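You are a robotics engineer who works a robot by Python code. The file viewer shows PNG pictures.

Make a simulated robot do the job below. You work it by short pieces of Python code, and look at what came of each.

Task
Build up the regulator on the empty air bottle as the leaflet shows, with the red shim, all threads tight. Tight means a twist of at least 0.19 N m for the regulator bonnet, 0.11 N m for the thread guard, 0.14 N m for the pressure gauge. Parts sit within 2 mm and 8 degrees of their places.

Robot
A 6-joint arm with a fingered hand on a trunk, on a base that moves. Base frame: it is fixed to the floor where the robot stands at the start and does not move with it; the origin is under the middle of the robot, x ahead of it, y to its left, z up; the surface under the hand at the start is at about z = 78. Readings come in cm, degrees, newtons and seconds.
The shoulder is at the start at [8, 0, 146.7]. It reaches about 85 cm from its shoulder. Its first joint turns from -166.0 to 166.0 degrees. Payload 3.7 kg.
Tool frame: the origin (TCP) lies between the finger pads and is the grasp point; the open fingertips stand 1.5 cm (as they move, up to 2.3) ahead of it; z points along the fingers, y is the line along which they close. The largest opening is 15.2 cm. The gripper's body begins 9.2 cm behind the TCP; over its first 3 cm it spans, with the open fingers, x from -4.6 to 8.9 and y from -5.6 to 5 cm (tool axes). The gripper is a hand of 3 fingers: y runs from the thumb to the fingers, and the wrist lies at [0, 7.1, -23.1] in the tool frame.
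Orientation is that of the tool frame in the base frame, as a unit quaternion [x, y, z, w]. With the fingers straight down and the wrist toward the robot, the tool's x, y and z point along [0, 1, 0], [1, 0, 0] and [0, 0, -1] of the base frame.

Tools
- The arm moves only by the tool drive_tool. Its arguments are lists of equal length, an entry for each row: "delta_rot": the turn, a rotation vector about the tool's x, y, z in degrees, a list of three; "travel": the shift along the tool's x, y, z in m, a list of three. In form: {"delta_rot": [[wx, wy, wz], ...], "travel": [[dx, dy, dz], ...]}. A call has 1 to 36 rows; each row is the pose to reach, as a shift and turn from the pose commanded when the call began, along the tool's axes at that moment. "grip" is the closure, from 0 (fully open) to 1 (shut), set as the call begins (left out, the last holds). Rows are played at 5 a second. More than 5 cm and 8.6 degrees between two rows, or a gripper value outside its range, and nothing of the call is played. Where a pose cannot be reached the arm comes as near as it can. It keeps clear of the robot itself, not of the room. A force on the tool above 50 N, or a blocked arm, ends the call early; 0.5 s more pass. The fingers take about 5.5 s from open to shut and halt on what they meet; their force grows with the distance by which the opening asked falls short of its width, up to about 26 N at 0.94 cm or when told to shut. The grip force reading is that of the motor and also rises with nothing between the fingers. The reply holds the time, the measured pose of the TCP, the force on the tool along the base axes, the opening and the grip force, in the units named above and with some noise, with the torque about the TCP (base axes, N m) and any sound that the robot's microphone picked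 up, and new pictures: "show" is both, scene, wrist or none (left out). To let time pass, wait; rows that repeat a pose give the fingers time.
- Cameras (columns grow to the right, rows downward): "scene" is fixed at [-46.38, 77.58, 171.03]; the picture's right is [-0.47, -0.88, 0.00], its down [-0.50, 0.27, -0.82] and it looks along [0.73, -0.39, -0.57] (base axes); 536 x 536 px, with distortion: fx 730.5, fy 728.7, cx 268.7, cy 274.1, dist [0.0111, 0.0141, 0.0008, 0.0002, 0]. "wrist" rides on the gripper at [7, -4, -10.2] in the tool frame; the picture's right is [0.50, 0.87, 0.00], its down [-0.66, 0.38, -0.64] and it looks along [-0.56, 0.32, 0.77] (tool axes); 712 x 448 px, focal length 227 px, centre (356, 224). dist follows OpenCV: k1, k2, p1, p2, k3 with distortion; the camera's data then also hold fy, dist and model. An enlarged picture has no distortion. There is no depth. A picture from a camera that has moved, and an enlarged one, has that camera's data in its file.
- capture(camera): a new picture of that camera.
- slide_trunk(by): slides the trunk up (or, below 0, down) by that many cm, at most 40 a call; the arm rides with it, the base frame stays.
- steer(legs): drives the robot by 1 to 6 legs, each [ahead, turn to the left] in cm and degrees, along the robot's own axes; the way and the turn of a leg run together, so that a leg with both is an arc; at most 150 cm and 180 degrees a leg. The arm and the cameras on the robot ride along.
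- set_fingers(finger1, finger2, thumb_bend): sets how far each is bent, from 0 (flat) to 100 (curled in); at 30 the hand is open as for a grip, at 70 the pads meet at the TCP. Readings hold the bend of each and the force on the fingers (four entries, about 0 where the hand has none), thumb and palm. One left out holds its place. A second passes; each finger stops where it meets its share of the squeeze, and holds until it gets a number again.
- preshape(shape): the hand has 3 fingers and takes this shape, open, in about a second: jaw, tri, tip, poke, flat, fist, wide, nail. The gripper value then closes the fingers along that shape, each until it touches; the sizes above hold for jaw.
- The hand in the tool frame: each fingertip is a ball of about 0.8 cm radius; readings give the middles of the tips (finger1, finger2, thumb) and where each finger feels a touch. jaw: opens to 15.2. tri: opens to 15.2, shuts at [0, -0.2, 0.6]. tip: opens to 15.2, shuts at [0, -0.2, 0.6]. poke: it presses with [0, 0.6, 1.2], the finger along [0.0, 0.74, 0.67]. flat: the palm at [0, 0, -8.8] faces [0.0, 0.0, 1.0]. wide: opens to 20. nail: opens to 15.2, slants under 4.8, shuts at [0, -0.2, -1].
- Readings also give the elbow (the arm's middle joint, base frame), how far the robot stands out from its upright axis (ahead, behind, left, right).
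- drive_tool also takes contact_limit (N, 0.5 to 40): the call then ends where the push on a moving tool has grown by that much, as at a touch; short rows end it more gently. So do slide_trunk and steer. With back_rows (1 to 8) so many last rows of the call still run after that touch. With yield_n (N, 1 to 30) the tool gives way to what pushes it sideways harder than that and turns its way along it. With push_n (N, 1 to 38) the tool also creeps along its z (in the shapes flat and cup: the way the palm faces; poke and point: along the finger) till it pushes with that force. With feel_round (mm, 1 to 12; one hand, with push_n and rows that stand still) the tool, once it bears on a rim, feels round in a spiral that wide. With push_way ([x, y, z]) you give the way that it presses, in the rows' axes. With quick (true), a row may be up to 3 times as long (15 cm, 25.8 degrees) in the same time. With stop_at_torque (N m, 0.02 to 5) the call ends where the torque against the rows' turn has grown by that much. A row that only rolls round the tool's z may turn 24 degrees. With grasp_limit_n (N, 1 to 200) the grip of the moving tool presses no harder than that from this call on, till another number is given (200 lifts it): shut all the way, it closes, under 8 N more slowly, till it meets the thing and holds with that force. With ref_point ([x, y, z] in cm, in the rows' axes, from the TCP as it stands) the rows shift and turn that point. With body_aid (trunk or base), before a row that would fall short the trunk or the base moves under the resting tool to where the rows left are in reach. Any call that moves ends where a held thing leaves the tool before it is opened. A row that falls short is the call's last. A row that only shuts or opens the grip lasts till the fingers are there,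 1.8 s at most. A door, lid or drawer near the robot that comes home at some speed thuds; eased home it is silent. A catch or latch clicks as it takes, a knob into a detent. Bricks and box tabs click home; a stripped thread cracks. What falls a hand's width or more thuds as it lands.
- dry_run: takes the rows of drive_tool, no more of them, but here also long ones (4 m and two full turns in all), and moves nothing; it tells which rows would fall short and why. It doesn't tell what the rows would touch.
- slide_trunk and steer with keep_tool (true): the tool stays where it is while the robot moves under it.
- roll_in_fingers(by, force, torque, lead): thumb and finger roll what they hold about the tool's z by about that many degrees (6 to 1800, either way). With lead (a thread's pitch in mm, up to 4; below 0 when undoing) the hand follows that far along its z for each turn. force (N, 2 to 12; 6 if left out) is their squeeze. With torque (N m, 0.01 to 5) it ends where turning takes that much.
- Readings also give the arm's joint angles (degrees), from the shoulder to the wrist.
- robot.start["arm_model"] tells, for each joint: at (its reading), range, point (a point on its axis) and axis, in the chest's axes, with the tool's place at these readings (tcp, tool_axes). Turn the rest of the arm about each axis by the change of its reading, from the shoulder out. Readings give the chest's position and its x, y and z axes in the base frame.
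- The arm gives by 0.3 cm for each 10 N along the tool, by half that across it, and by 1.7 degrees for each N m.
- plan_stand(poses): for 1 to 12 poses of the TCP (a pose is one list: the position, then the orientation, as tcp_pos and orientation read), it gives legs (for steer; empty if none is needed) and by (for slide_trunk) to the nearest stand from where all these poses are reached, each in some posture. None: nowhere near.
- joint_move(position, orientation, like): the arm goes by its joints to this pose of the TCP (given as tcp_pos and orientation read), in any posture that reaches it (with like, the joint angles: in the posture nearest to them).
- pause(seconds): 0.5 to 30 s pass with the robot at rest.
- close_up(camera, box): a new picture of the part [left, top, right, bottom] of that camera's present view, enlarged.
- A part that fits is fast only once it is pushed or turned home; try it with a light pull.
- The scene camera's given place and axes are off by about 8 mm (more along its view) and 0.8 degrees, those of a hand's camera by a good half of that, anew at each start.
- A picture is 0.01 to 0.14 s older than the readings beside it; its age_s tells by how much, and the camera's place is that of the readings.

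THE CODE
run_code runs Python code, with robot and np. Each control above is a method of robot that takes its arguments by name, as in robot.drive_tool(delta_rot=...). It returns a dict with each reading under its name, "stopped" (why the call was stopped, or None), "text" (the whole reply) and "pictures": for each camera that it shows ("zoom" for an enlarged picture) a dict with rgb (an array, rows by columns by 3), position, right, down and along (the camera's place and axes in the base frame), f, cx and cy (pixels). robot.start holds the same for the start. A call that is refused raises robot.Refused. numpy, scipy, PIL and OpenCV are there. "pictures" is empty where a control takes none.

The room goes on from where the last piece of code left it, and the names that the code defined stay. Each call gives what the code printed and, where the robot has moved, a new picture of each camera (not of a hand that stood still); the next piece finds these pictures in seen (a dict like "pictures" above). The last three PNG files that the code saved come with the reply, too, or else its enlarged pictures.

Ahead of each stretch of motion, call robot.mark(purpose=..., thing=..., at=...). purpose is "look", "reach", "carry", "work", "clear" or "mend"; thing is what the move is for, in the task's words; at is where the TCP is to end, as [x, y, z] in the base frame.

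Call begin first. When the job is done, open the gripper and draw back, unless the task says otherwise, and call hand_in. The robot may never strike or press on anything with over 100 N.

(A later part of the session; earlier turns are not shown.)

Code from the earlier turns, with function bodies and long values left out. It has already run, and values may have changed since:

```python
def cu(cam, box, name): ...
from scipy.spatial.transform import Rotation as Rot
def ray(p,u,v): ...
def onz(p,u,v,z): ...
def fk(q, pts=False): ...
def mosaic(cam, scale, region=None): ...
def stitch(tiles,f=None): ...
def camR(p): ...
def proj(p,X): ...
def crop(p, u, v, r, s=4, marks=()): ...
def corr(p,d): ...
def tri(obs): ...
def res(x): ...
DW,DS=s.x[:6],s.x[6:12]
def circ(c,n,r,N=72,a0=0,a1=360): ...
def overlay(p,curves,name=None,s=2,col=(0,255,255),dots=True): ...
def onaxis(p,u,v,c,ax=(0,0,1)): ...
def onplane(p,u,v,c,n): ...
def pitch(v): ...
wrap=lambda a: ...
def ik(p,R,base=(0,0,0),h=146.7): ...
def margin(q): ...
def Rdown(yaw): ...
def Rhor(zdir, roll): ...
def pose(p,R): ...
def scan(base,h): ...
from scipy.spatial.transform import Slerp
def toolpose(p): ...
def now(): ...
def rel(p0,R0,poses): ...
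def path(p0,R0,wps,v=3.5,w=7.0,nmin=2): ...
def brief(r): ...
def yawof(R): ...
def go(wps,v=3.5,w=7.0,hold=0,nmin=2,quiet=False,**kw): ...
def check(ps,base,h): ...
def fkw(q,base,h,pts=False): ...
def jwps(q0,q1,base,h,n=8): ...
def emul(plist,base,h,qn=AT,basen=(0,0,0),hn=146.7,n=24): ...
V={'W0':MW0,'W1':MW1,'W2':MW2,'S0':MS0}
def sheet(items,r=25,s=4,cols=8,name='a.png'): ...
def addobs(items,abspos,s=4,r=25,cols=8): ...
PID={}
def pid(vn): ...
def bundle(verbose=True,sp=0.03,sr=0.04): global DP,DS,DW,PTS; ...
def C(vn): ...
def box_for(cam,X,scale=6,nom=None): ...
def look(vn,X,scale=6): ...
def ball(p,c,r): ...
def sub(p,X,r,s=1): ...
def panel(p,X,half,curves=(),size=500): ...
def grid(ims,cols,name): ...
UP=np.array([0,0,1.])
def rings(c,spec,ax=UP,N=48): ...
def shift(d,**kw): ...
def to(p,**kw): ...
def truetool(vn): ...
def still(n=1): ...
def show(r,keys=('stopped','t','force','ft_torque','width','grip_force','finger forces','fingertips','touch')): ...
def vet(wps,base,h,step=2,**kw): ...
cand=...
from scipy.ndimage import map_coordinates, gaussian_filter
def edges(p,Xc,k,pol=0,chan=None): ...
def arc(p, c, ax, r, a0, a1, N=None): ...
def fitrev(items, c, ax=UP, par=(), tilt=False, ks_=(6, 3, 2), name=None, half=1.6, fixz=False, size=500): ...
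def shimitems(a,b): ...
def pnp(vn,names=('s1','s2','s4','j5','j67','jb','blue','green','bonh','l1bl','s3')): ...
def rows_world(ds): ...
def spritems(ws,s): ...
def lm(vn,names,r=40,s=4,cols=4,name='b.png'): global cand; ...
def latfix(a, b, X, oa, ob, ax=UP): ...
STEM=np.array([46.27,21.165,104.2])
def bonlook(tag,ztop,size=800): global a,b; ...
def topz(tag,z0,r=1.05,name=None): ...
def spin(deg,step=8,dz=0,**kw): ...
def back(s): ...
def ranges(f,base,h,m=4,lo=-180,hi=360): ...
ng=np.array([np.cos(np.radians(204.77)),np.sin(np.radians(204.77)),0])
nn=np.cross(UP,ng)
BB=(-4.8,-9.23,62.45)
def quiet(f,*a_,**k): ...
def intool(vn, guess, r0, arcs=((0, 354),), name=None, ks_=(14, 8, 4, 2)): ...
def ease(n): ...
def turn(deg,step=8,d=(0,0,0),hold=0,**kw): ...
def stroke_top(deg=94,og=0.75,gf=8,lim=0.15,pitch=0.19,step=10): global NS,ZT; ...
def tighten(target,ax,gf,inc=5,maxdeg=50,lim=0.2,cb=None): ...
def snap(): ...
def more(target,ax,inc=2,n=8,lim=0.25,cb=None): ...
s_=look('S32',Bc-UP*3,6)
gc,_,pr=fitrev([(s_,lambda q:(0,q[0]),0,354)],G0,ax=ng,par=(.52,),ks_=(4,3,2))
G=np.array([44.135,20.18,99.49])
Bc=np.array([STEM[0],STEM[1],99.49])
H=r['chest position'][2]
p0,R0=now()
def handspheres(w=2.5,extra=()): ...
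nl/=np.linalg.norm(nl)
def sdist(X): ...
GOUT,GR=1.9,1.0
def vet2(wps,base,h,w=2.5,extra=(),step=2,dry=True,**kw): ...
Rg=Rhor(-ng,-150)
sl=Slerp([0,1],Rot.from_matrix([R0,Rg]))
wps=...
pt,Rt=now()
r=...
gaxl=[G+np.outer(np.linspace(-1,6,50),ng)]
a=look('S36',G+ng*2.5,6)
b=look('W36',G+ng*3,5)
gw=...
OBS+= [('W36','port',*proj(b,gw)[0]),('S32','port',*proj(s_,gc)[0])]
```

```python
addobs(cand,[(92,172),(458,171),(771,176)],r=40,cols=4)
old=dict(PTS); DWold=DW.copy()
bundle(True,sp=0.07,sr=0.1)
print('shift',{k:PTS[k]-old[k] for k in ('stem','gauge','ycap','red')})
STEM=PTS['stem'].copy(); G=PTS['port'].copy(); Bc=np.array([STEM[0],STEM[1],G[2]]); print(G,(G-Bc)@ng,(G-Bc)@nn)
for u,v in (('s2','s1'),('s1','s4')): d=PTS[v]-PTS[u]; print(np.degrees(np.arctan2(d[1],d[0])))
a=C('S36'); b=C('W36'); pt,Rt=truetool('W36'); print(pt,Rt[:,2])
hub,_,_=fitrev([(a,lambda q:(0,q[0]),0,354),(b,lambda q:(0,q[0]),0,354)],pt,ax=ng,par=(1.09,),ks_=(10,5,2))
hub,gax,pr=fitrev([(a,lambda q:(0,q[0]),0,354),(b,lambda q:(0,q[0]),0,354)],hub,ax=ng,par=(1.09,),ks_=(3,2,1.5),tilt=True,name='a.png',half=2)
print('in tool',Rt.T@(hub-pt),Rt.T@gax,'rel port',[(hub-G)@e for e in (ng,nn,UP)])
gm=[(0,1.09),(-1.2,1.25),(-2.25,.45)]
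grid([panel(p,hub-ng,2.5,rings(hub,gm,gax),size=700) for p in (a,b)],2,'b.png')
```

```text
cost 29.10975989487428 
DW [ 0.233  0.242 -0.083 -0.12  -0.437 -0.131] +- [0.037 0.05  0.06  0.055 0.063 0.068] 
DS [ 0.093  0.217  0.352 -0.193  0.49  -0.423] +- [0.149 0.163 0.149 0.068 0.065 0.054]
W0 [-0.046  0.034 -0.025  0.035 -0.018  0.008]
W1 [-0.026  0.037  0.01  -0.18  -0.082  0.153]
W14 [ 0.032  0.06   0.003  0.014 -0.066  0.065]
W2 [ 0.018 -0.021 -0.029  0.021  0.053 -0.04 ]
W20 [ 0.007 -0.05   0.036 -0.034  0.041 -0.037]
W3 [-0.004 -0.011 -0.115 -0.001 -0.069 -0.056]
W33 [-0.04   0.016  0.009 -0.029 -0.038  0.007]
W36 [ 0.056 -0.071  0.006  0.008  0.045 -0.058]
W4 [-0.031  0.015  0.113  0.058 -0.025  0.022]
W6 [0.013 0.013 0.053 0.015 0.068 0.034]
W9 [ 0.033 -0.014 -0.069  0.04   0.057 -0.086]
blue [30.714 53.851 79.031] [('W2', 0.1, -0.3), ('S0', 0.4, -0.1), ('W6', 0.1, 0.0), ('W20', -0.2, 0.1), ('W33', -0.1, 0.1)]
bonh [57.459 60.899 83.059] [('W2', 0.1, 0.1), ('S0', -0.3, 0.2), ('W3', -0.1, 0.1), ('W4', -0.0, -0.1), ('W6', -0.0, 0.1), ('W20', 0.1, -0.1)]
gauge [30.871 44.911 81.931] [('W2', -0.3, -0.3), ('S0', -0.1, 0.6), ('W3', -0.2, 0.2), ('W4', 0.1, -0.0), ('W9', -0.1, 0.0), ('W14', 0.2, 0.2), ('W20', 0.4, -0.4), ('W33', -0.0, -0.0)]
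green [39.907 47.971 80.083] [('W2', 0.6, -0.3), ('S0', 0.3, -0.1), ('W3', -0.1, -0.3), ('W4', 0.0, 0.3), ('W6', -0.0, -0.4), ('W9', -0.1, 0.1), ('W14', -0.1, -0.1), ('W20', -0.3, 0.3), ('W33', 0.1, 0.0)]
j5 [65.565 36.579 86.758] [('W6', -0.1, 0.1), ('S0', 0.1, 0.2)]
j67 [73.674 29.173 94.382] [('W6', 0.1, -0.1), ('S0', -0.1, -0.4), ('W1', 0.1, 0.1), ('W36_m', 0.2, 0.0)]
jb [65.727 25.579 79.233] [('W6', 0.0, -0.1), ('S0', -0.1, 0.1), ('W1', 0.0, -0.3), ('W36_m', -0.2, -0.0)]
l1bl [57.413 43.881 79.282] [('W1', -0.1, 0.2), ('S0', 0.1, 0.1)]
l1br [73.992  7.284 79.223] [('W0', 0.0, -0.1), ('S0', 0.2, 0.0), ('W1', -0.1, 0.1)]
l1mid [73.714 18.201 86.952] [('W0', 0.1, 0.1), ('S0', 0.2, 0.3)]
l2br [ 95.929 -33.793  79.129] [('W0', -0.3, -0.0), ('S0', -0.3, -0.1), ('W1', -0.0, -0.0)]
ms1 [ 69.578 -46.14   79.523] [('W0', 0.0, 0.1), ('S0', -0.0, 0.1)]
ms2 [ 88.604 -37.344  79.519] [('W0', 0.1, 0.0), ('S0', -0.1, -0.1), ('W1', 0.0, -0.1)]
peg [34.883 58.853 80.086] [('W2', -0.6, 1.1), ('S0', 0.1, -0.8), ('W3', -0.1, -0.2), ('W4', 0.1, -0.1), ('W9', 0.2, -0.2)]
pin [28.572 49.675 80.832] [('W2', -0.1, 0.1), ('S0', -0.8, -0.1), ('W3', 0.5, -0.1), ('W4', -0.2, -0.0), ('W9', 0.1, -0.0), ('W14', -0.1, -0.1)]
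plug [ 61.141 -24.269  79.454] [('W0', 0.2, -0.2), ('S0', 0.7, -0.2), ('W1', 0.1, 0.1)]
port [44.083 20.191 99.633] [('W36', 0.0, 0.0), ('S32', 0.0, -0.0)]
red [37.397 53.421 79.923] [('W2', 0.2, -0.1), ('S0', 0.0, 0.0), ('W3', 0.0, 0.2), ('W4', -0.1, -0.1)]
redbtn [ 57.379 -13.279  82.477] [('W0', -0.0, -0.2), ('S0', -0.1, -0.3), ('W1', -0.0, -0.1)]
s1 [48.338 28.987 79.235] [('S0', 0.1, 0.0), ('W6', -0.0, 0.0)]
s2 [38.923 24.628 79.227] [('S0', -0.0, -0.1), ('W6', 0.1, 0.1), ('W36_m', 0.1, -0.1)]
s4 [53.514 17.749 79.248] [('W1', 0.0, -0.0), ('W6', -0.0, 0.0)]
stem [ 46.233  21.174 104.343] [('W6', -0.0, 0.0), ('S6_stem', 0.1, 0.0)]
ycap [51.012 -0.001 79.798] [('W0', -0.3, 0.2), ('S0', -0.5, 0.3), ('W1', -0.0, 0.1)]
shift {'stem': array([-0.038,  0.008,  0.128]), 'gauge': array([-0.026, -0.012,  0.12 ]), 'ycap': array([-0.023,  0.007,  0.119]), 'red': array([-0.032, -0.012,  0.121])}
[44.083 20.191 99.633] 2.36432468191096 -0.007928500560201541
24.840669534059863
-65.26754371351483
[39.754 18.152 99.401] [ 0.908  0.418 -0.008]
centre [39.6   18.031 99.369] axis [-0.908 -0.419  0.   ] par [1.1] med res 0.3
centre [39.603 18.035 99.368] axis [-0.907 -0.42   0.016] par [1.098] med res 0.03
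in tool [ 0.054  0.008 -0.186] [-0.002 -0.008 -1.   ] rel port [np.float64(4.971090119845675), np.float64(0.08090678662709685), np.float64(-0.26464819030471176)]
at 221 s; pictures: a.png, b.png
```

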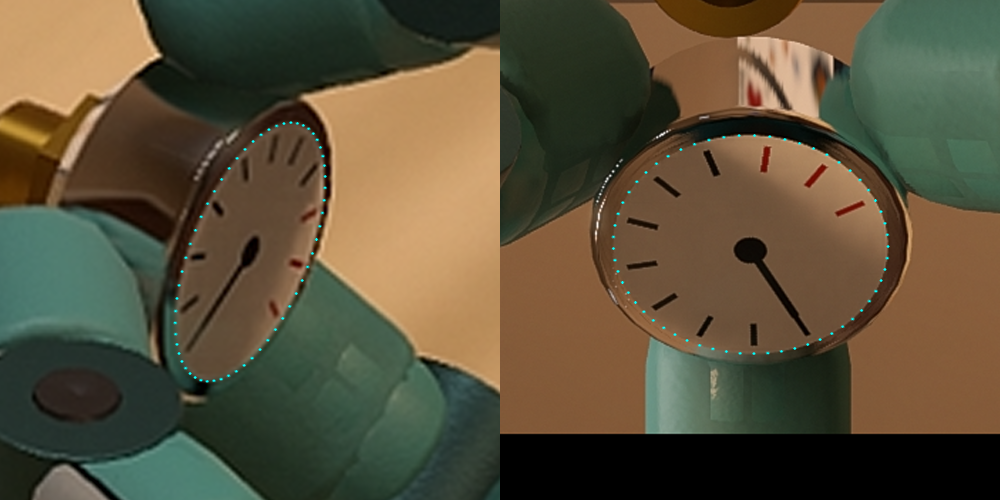

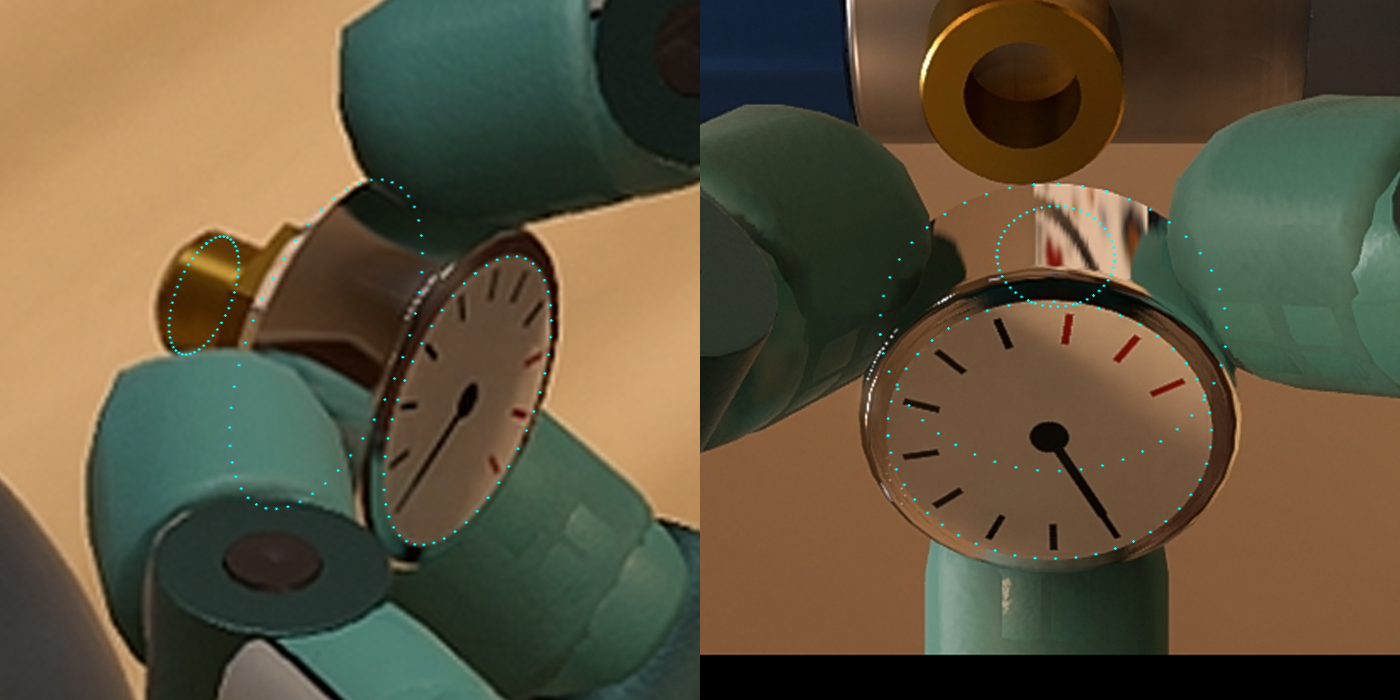

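```python
axl=[STEM+np.outer(np.linspace(-5,8,66),UP)]; gaxl=[G+np.outer(np.linspace(-1,6,50),ng)]
def rows6(ds,rv=(0,0,0),fr=None):
    p0,R0=now(); fr=fr if fr is not None else [1]*len(ds)
    return dict(delta_rot=[(R0.T@np.array(rv,float)*f).tolist() for f in fr],travel=[(R0.T@np.array(d,float)/100).tolist() for d in ds])
d=G+ng*2.72-hub; rv=np.degrees(np.cross(gax,ng))*0.7; print(d,rv)
fr=[.2,.55,.85,1]
r=robot.drive_tool(**rows6([d*f for f in fr],rv,fr)); brief(r)
def gaugefit(tag,dist,tilt=True,both=True):
    global a,b
    X=G+ng*dist
    a=look('S'+tag,X-ng,6); b=look('W'+tag,X-ng*.5,5)
    # wrist picture: shift so that the dial's centre is first found alone
    hs,_,_=quiet(fitrev,[(a,(0,1.098),0,354)],X,ax=ng,ks_=(8,4,2),fixz=True)
    pt,Rt=toolpose(V['W'+tag])
    hw,axw,_=quiet(fitrev,[(b,(0,1.098),0,354)],pt+Rt@[0.05,0,-.19],ax=-Rt[:,2],ks_=(8,4,2,1.5),tilt=True)
    print('dial in tool',Rt.T@(hw-pt),Rt.T@axw)
    grid([panel(a,X-ng*1.5,3,gaxl+rings(hs,[(0,1.098)],ng),size=800),panel(b,X-ng*1.5,3,gaxl+rings(hw,[(0,1.098)],axw),size=800)],2,'b.png')
    return hs,hw,axw
hs,hw,axw=gaugefit('37',2.72)
V['W37_m']=stitch(mosaic('wrist',4,[178,0,712,336]))
lm('W37_m',('s2','j67','jb'),cols=4,name='a.png')
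```

```text
[2.01  1.017 0.265] [ 0.267 -0.579 -0.062]
{'stopped': None, 't': 222.3, 'tcp_pos': [41.78, 19.07, 99.61], 'force': [-0.8, -0.1, -1.3], 'ft_torque': [0.02, -0.02, -0.04], 'width': 2.38, 'grip_force': 8.6, 'joint angles': [26.7, -7.0, 0.0, 95.3, -141.9, -48.0, -11.3]}
dial in tool [ 0.052  0.009 -0.182] [-0.    -0.009 -1.   ]
at 222 s; pictures: scene, wrist, b.png, a.png
```

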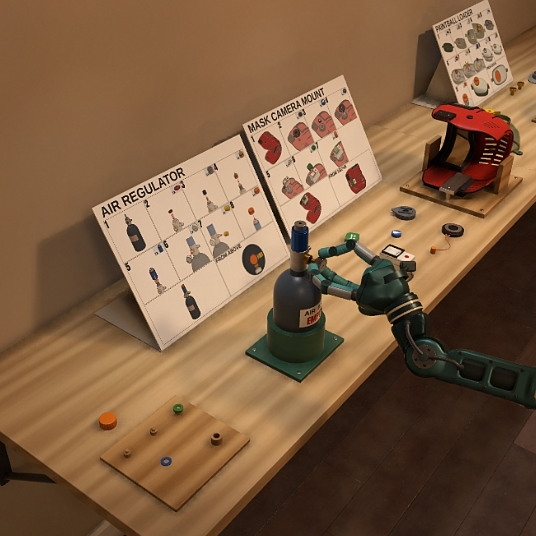

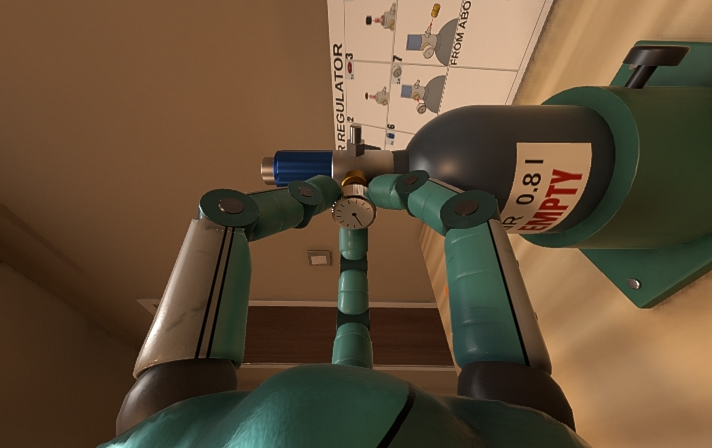

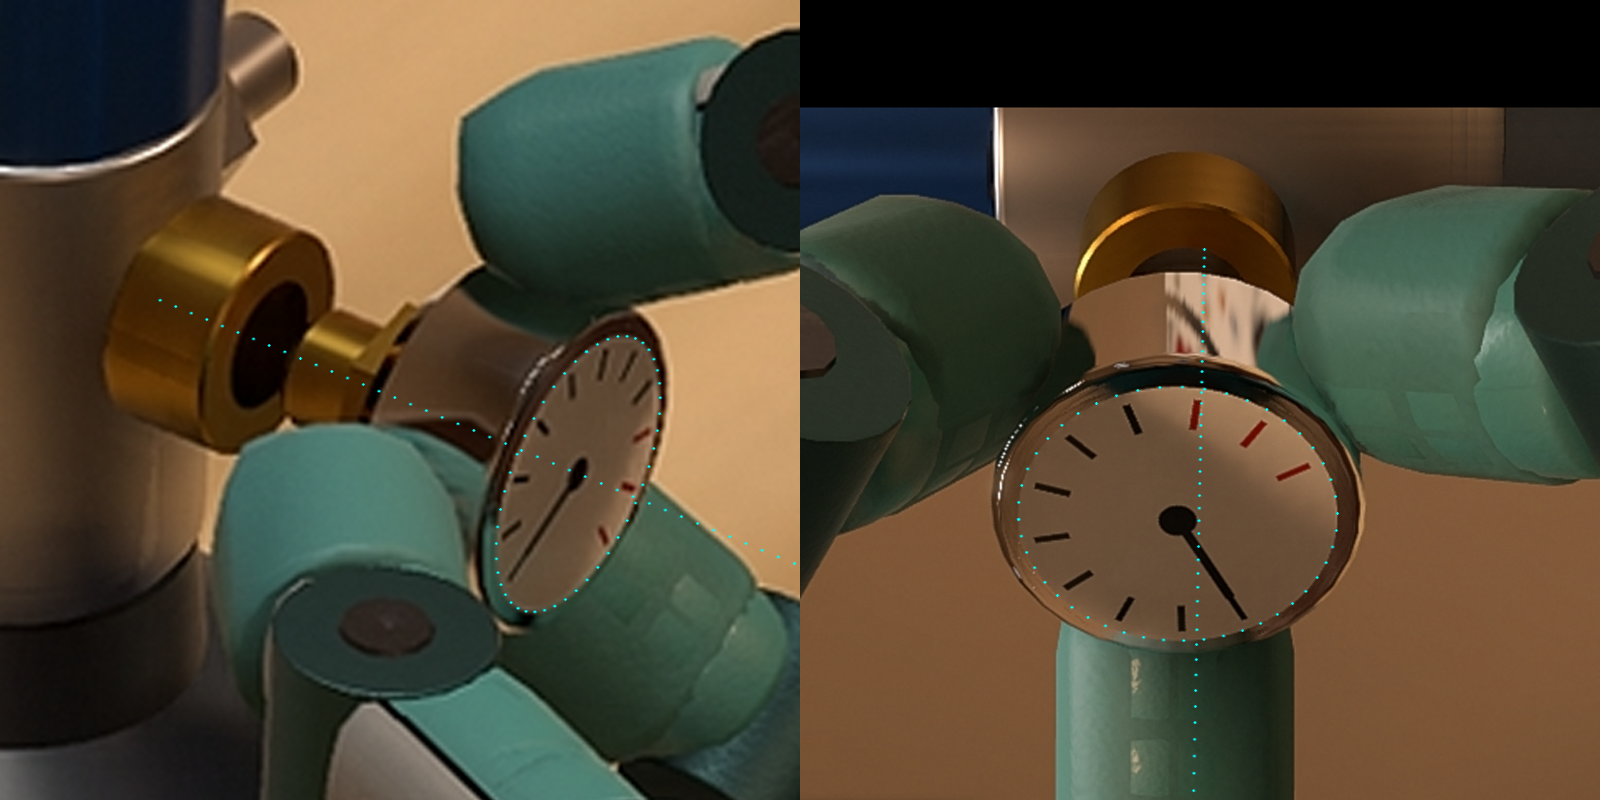

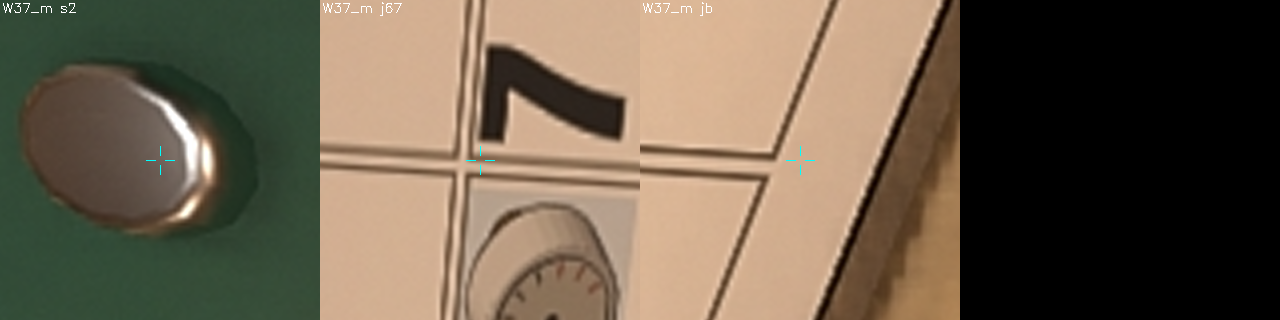

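```python
r=robot.drive_tool(**rows_world([-ng*z for z in (.12,.24,.34,.44,.54,.64,.74,.84)]),contact_limit=3); show(r)
hs,hw,axw=gaugefit('38',2.35)
P=onaxis(a,*proj(a,hs)[0],G,ng); print([(P-G)@e for e in (ng,nn,UP)])
```

```text
t: 224.5
tcp_pos: [42.56, 19.46, 99.76]
force: [1.6, 0.5, -1.5]
ft_torque: [-0.04, 0.0, -0.02]
width: 2.33
grip_force: 7.7
bend: [65.0, 65.0, 64.0]
finger forces: [6.9, 6.1, 0.1, 0.0, 6.0, 0.0]
fingertips: [[1.7, 0.99, 0.67], [-1.61, 0.97, 0.56], [-0.05, -1.75, 0.5]]
touch: [[1.18, 0.6, 0.61], [-1.13, 0.76, 0.57], [0.04, -1.18, 0.53]]
joint angles: [27.1, -5.9, 0.0, 94.2, -142.0, -47.6, -11.0]
joints allow a turn about the tool's z of: [310.0, -20.0]
stopped in row 8: the force on the tool changed by as much as was asked; the commanded pose now lies on the row's line, as far along as the tool got
dial in tool [ 0.065  0.018 -0.168] [-0.002 -0.006 -1.   ]
[np.float64(2.011386923429604), np.float64(0.00556867094330137), np.float64(0.007044195329328318)]
at 224 s; pictures: scene, wrist, b.png
```

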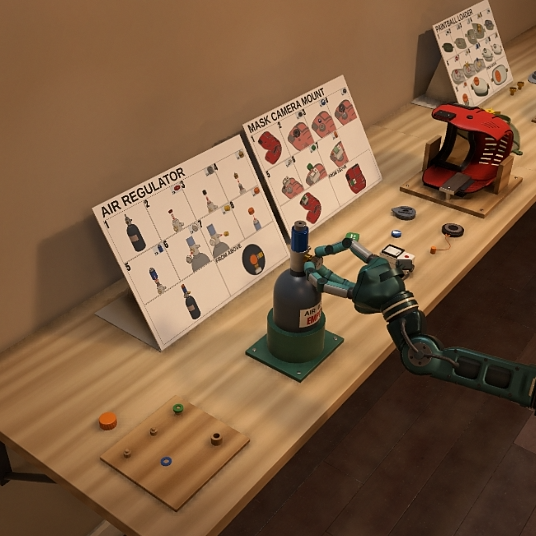

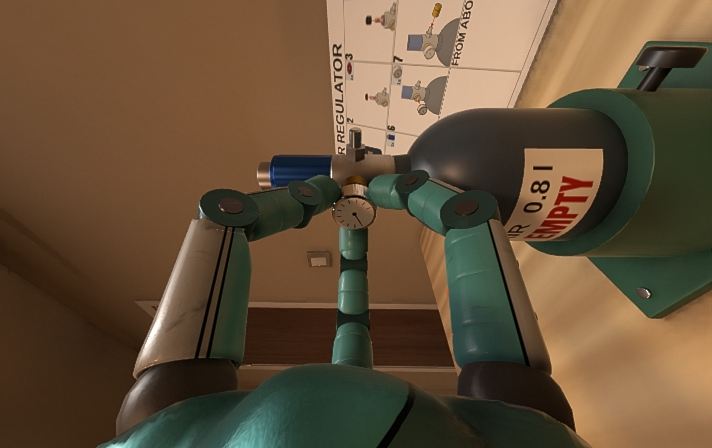

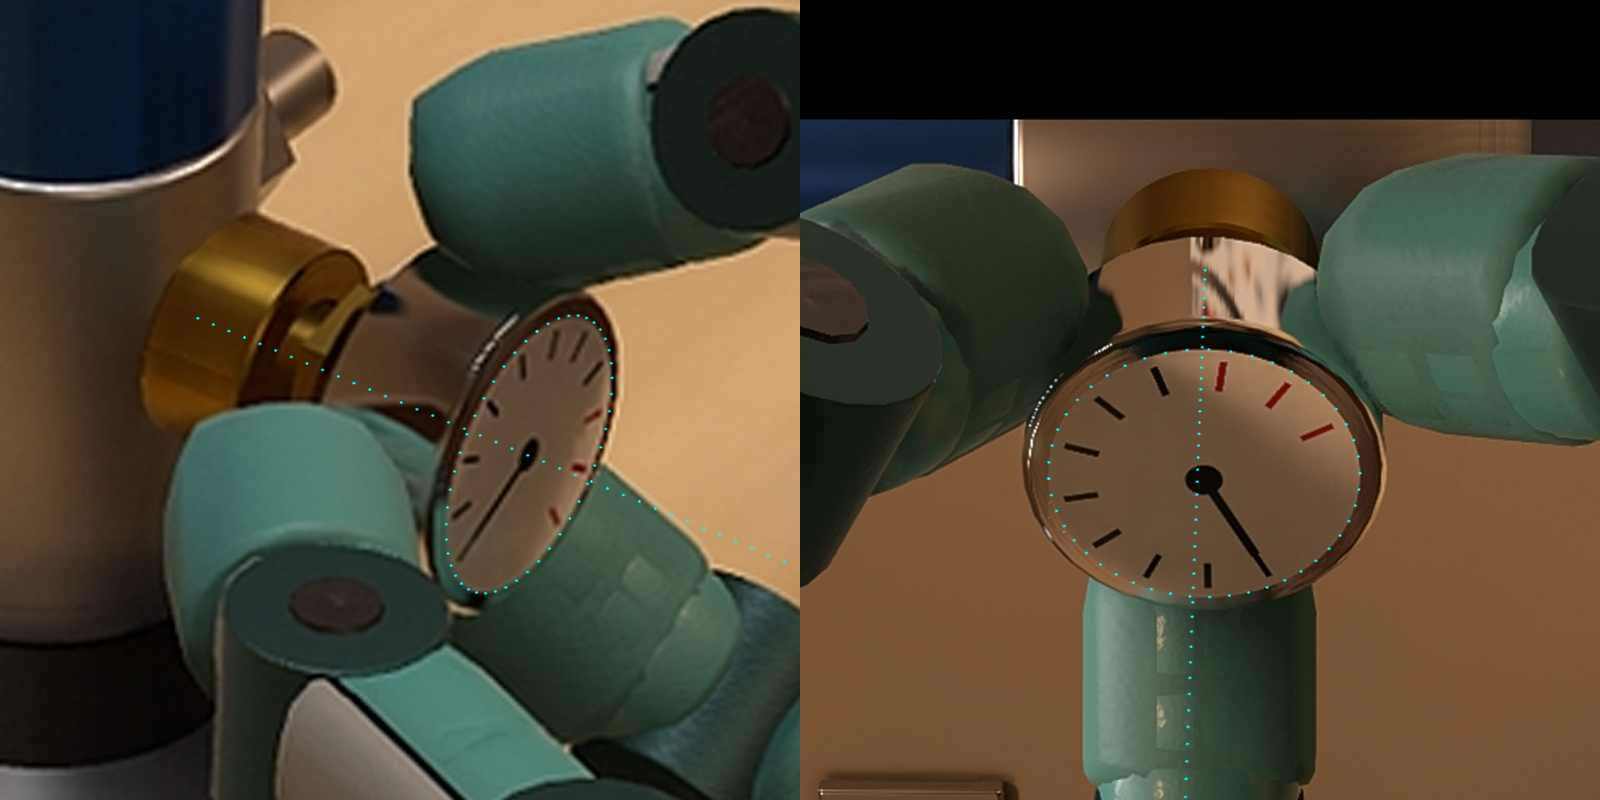

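```python
robot.mark(purpose='work',thing='pressure gauge',at=(G+ng*1.5).round(2).tolist())
p0,R0=now()
r=turn(120,step=8,d=R0.T@np.array([0,0,-0.05]),push_n=3,stop_at_torque=0.11); show(r); print(np.dot(r['ft_torque'],ng))
hs,hw,axw=gaugefit('39',2.0)
P=onaxis(a,*proj(a,hs)[0],G,ng); print([(P-G)@e for e in (ng,nn,UP)])
```

```text
t: 228.2
tcp_pos: [42.62, 19.41, 99.6]
force: [-2.9, -2.7, -2.7]
ft_torque: [-0.02, -0.02, -0.01]
width: 2.41
grip_force: 7.7
bend: [65.0, 65.0, 64.0]
finger forces: [7.2, 6.6, 0.0, 0.0, 7.7, 0.0]
fingertips: [[1.66, 0.9, 0.41], [-1.61, 0.97, 0.56], [-0.05, -1.75, 0.5]]
touch: [[1.11, 0.62, 0.62], [-1.05, 0.63, 0.59], [0.09, -1.3, 0.5]]
joint angles: [26.9, -4.3, 0.0, 119.4, -30.0, -66.7, -3.7]
joints allow a turn about the tool's z of: [190.0, -140.0]
0.026539473849550566
dial in tool [ 0.037 -0.012 -0.22 ] [-0.005  0.005 -1.   ]
[np.float64(1.9769488547809984), np.float64(0.0011157432758678815), np.float64(0.0014111985907447888)]
at 228 s; pictures: scene, wrist, b.png
```

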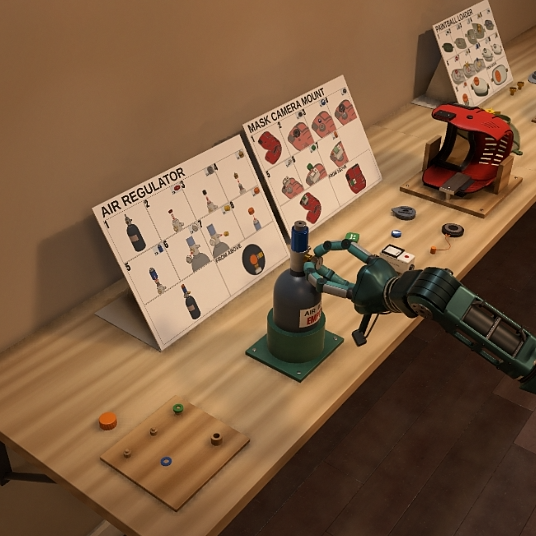

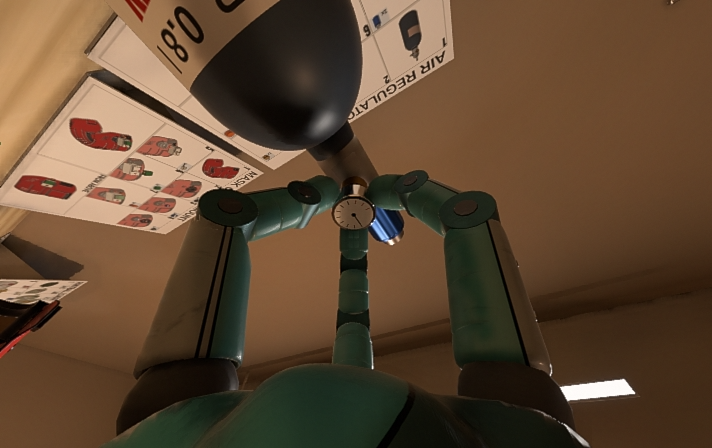

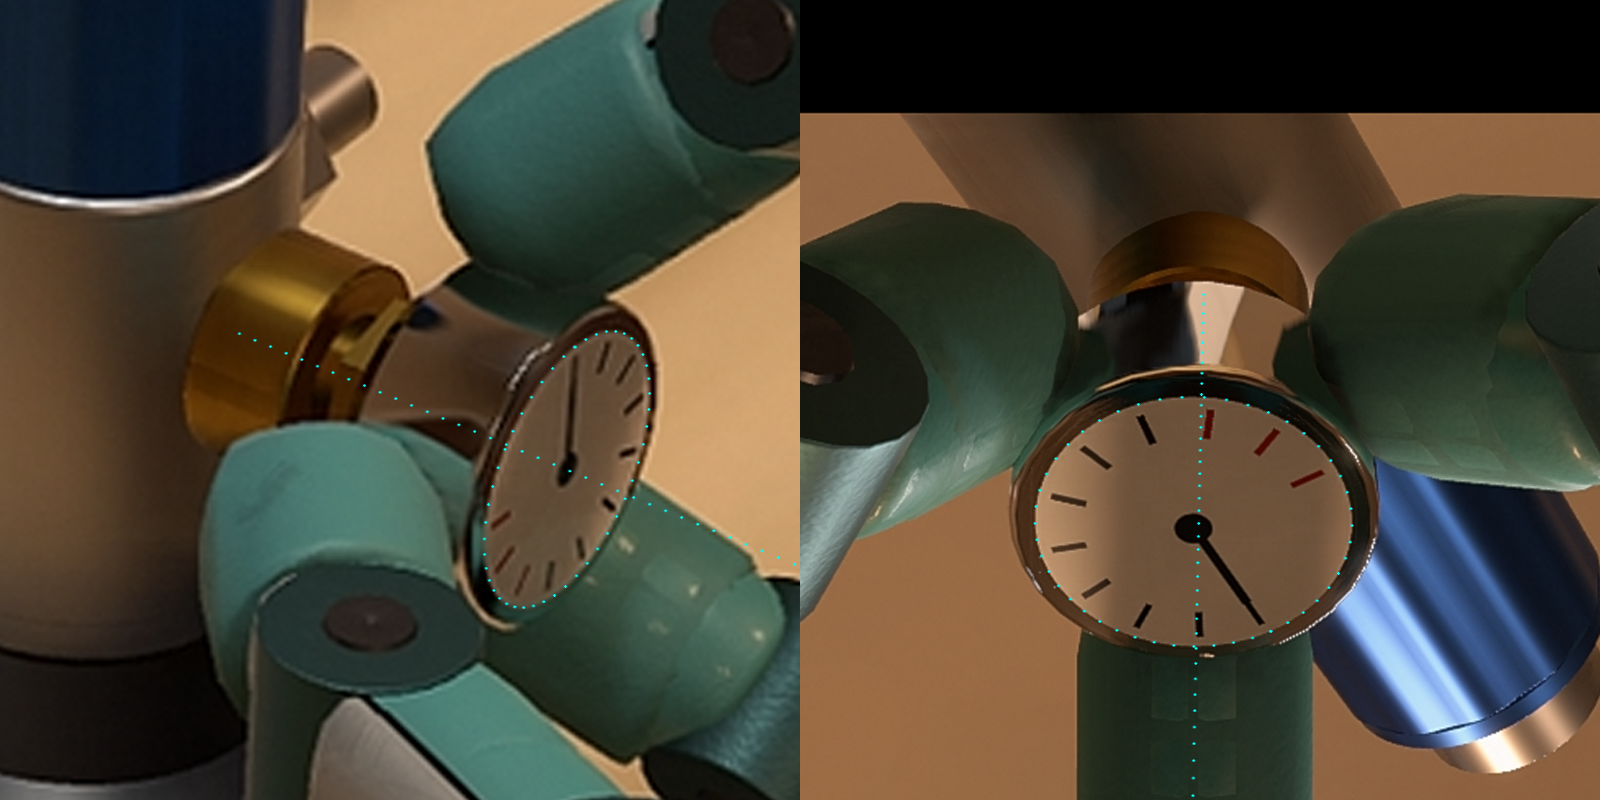

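```python
def relax(r,ax,k=0.016):
    F=np.array(r['force']); F=F-ax*(F@ax); return now()[1].T@np.clip(F*k,-.08,.08)
r=turn(175,step=10,d=relax(r,ng)+[0,0,0.0],stop_at_torque=0.11); show(r); print(np.dot(r['ft_torque'],ng))
hs,hw,axw=gaugefit('40',1.93)
P=onaxis(a,*proj(a,hs)[0],G,ng); print([(P-G)@e for e in (ng,nn,UP)])
```

```text
t: 232.5
tcp_pos: [42.67, 19.44, 99.64]
force: [-3.3, 0.4, 0.9]
ft_torque: [-0.02, -0.02, 0.03]
width: 2.42
grip_force: 8.2
bend: [65.0, 65.0, 64.0]
finger forces: [6.6, 6.9, 0.0, 0.0, 7.1, 0.0]
fingertips: [[1.72, 0.85, 0.64], [-1.61, 0.97, 0.56], [-0.05, -1.75, 0.5]]
touch: [[1.07, 0.68, 0.6], [-1.14, 0.73, 0.65], [0.18, -1.3, 0.5]]
joint angles: [43.9, -6.0, 0.0, 94.5, 141.1, -45.5, 5.7]
joints allow a turn about the tool's z of: [20.0, -310.0]
0.026539473849550566
dial in tool [ 0.05  -0.015 -0.245] [ 0.007 -0.009 -1.   ]
[np.float64(1.9673518184555727), np.float64(-0.07712313609939621), np.float64(-0.09732551274358059)]
at 232 s; pictures: scene, wrist, b.png
```

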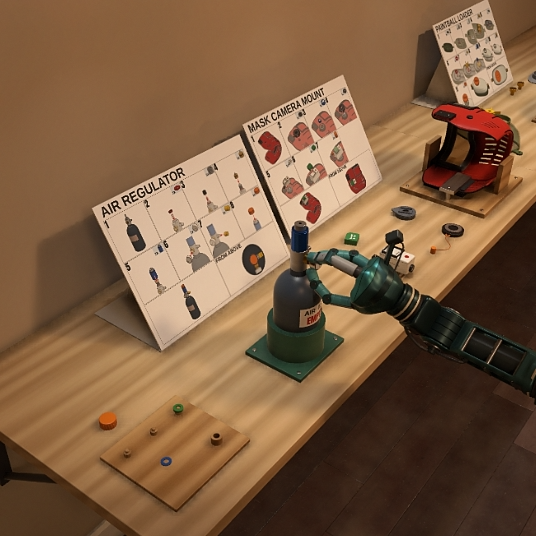

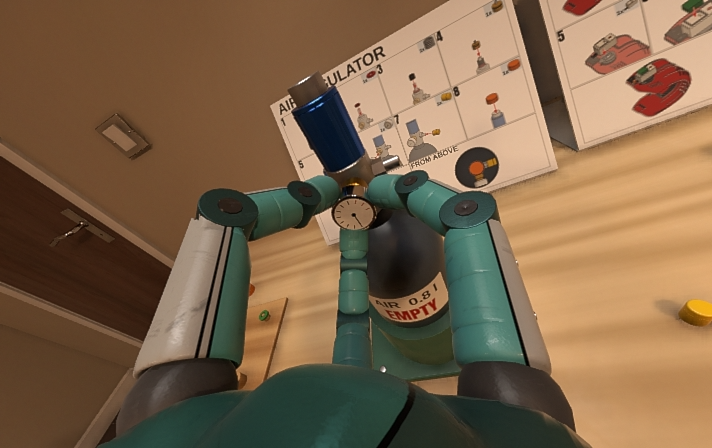

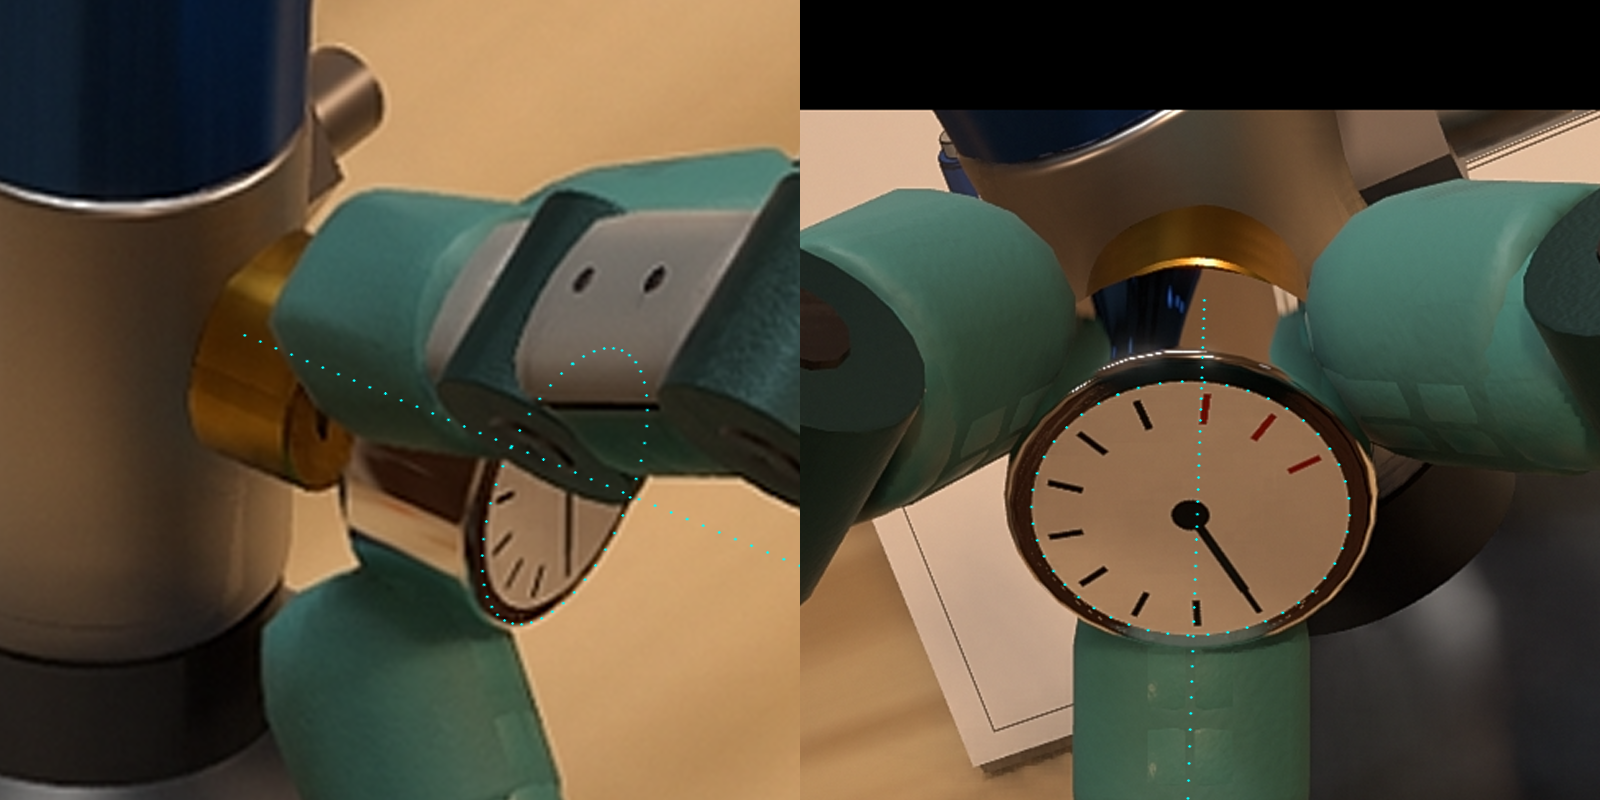

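```python
r=robot.drive_tool(delta_rot=[[0,0,0]]*3,travel=[[0,0,-.001],[0,0,-.002],[0,0,-.002]]); brief(r); pull=-np.dot(r['force'],ng); print('pull',pull,r.get('mean force'))
GD=1.93
def stroke_g(deg=295,og=0.785,gf=7,lim=0.1,step=10):
    global GD
    r=robot.drive_tool(**still(1),grip=og)
    b=look('Wk',G+ng*(GD-.5),5); pt,Rt=toolpose(V['Wk'])
    hw,axw,_=quiet(fitrev,[(b,(0,1.098),0,354)],pt+Rt@[0.05,0,-.19],ax=-Rt[:,2],ks_=(12,8,4,2,1.5),tilt=True)
    e=Rt.T@(hw-pt)-[0.04,0,-.19]; e0=e.copy(); e=np.where(np.abs(e)>0.04,np.clip(e*.6,-.1,.1),0)
    r=turn(-deg,step=18,d=e); print('back',r['stopped'],r['force'],r['finger forces'])
    hs,hw,axw=gaugefit('k',GD); P=onaxis(a,*proj(a,hs)[0],G,ng); GD=(P-G)@ng
    r=robot.drive_tool(**still(1),grip=1,grasp_limit_n=gf)
    r=turn(deg,step=step,d=(0,0,0.1*deg/360),stop_at_torque=lim)
    print('dist before',round(GD,3),'off',e0,'F',r['force'],'T',round(np.dot(r['ft_torque'],ng),3),r['joint angles'],r['stopped'])
    return r
if pull>0.8:
    r=stroke_g(); show(r)
```

```text
{'stopped': None, 't': 233.6, 'tcp_pos': [42.64, 19.43, 99.65], 'force': [-0.8, 0.2, -0.4], 'ft_torque': [0.02, -0.03, 0.01], 'width': 2.42, 'grip_force': 8.4, 'joint angles': [43.9, -6.2, 0.0, 95.0, 140.7, -45.3, 5.7]}
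pull -0.6426022401879866 None
at 234 s; pictures: scene, wrist
```

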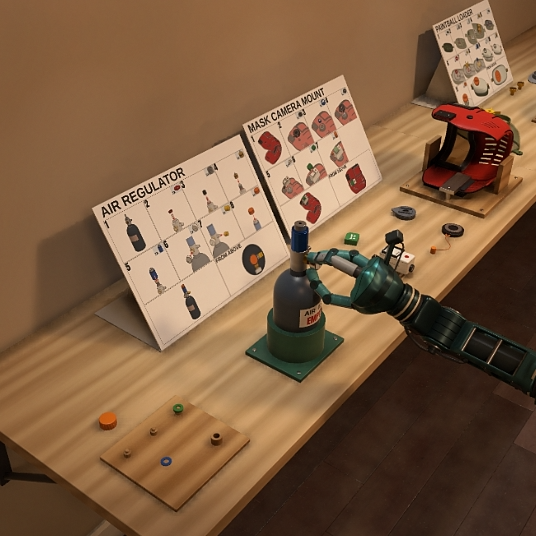

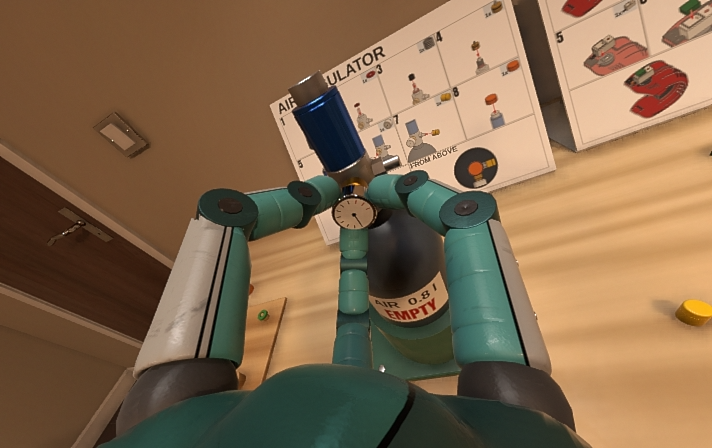

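```python
r=robot.drive_tool(delta_rot=[[0,0,0]]*3,travel=[[0,0,-.001],[0,0,-.002],[0,0,-.002]]); show(r); pull=-np.dot(r['force'],ng); print('pull',pull)
if pull>1.0:
    r=stroke_g(); show(r)
```

```text
t: 234.7
tcp_pos: [42.57, 19.41, 99.63]
force: [3.6, 2.1, 0.9]
ft_torque: [-0.02, 0.01, 0.02]
width: 2.32
grip_force: 7.6
bend: [65.0, 64.0, 64.0]
finger forces: [6.3, 5.6, 0.0, 0.1, 5.3, 0.0]
fingertips: [[1.72, 0.85, 0.64], [-1.59, 0.86, 0.6], [-0.02, -1.93, 0.53]]
touch: [[1.06, 0.61, 0.6], [-1.13, 0.74, 0.59], [0.06, -1.34, 0.48]]
joint angles: [43.8, -6.4, 0.0, 95.2, 140.7, -45.2, 5.6]
joints allow a turn about the tool's z of: [20.0, -310.0]
pull 4.148640222228049
back None [0.3, 0.0, -0.2] [0.0, 0.0, 0.0, 0.1, 0.0, 0.0]
dial in tool [ 0.279 -0.083 -0.414] [-0.117  0.153 -0.981]
dist before 1.945 off [ 0.366 -0.089 -0.368] F [1.6, 1.2, -2.2] T 0.014 [44.0, -6.9, 0.0, 96.1, 140.3, -44.7, 6.6] None
t: 248.4
tcp_pos: [42.34, 19.3, 99.64]
force: [1.6, 1.2, -2.2]
ft_torque: [-0.02, 0.01, -0.01]
width: 2.1
grip_force: 7.4
bend: [65.0, 64.0, 64.0]
finger forces: [6.3, 7.7, 0.1, 0.0, 4.9, 0.1]
fingertips: [[1.56, 0.93, 0.6], [-1.55, 0.91, 0.62], [0.03, -1.91, 0.6]]
touch: [[1.06, 0.65, 0.67], [-1.21, 0.61, 0.61], [0.03, -1.35, 0.53]]
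joint angles: [44.0, -6.9, 0.0, 96.1, 140.3, -44.7, 6.6]
joints allow a turn about the tool's z of: [20.0, -310.0]
at 248 s; pictures: scene, wrist, b.png
```

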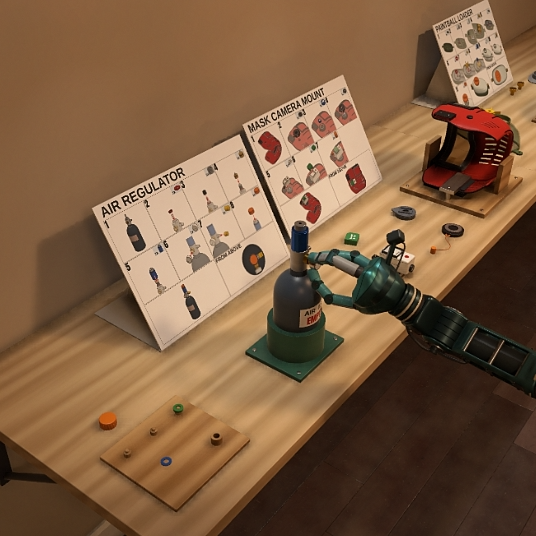

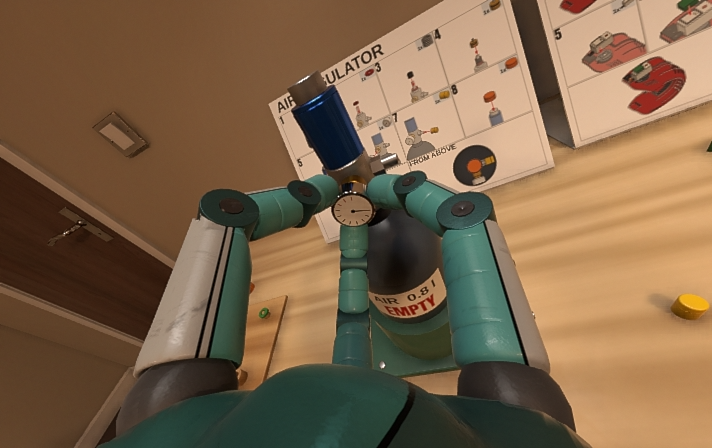

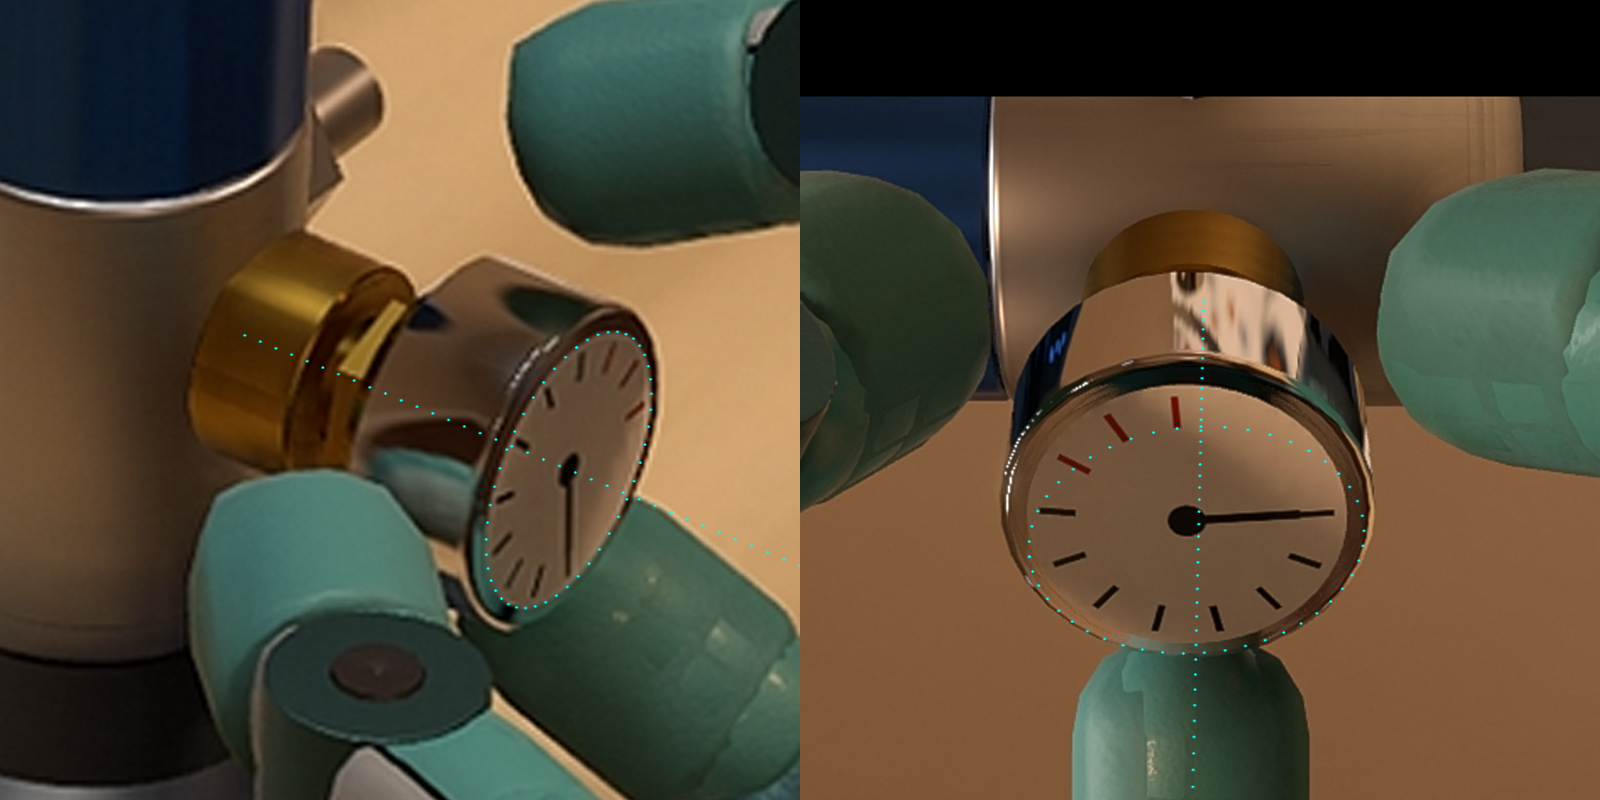

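```python
def dial_in_tool(vn,name=None):
    b=corr(V[vn],DW); pt,Rt=toolpose(V[vn])
    u,v=proj(b,pt)[0]; g=gaussian_filter(b['rgb'].astype(float).mean(2),5)
    yy,xx=np.mgrid[:g.shape[0],:g.shape[1]]; g=np.where(np.hypot(xx-u,yy-v)<45,g,999); j,i=np.unravel_index(g.argmin(),g.shape)
    best=None
    for z in (-.45,-.2,.05,.3):
        X=onplane(b,i+.5,j+.5,pt+Rt[:,2]*z,Rt[:,2])
        hw,_,_=quiet(fitrev,[(b,(0,1.098),0,354)],X,ax=-Rt[:,2],ks_=(3,2,1.5))
        Xc=arc(b,hw,-Rt[:,2],1.098,0,354); e,n,gm=edges(b,Xc,2); sc=np.mean(np.minimum(np.abs(((proj(b,Xc)-e)*n).sum(1)),1))
        if best is None or sc<best[0]: best=(sc,hw)
    if name: grid([panel(b,best[1],2,rings(best[1],[(0,1.098)],-Rt[:,2]))],1,name)
    return Rt.T@(best[1]-pt),best[0]
print(dial_in_tool('Wk'))
look('Wk2',G+ng*1.5,5); print(dial_in_tool('Wk2','a.png'))
```

```text
(array([ 0.051, -0.04 ,  0.169]), np.float64(0.23305084745762844))
(array([ 0.022, -0.051,  0.103]), np.float64(0.08898305084745459))
at 248 s; pictures: a.png
```

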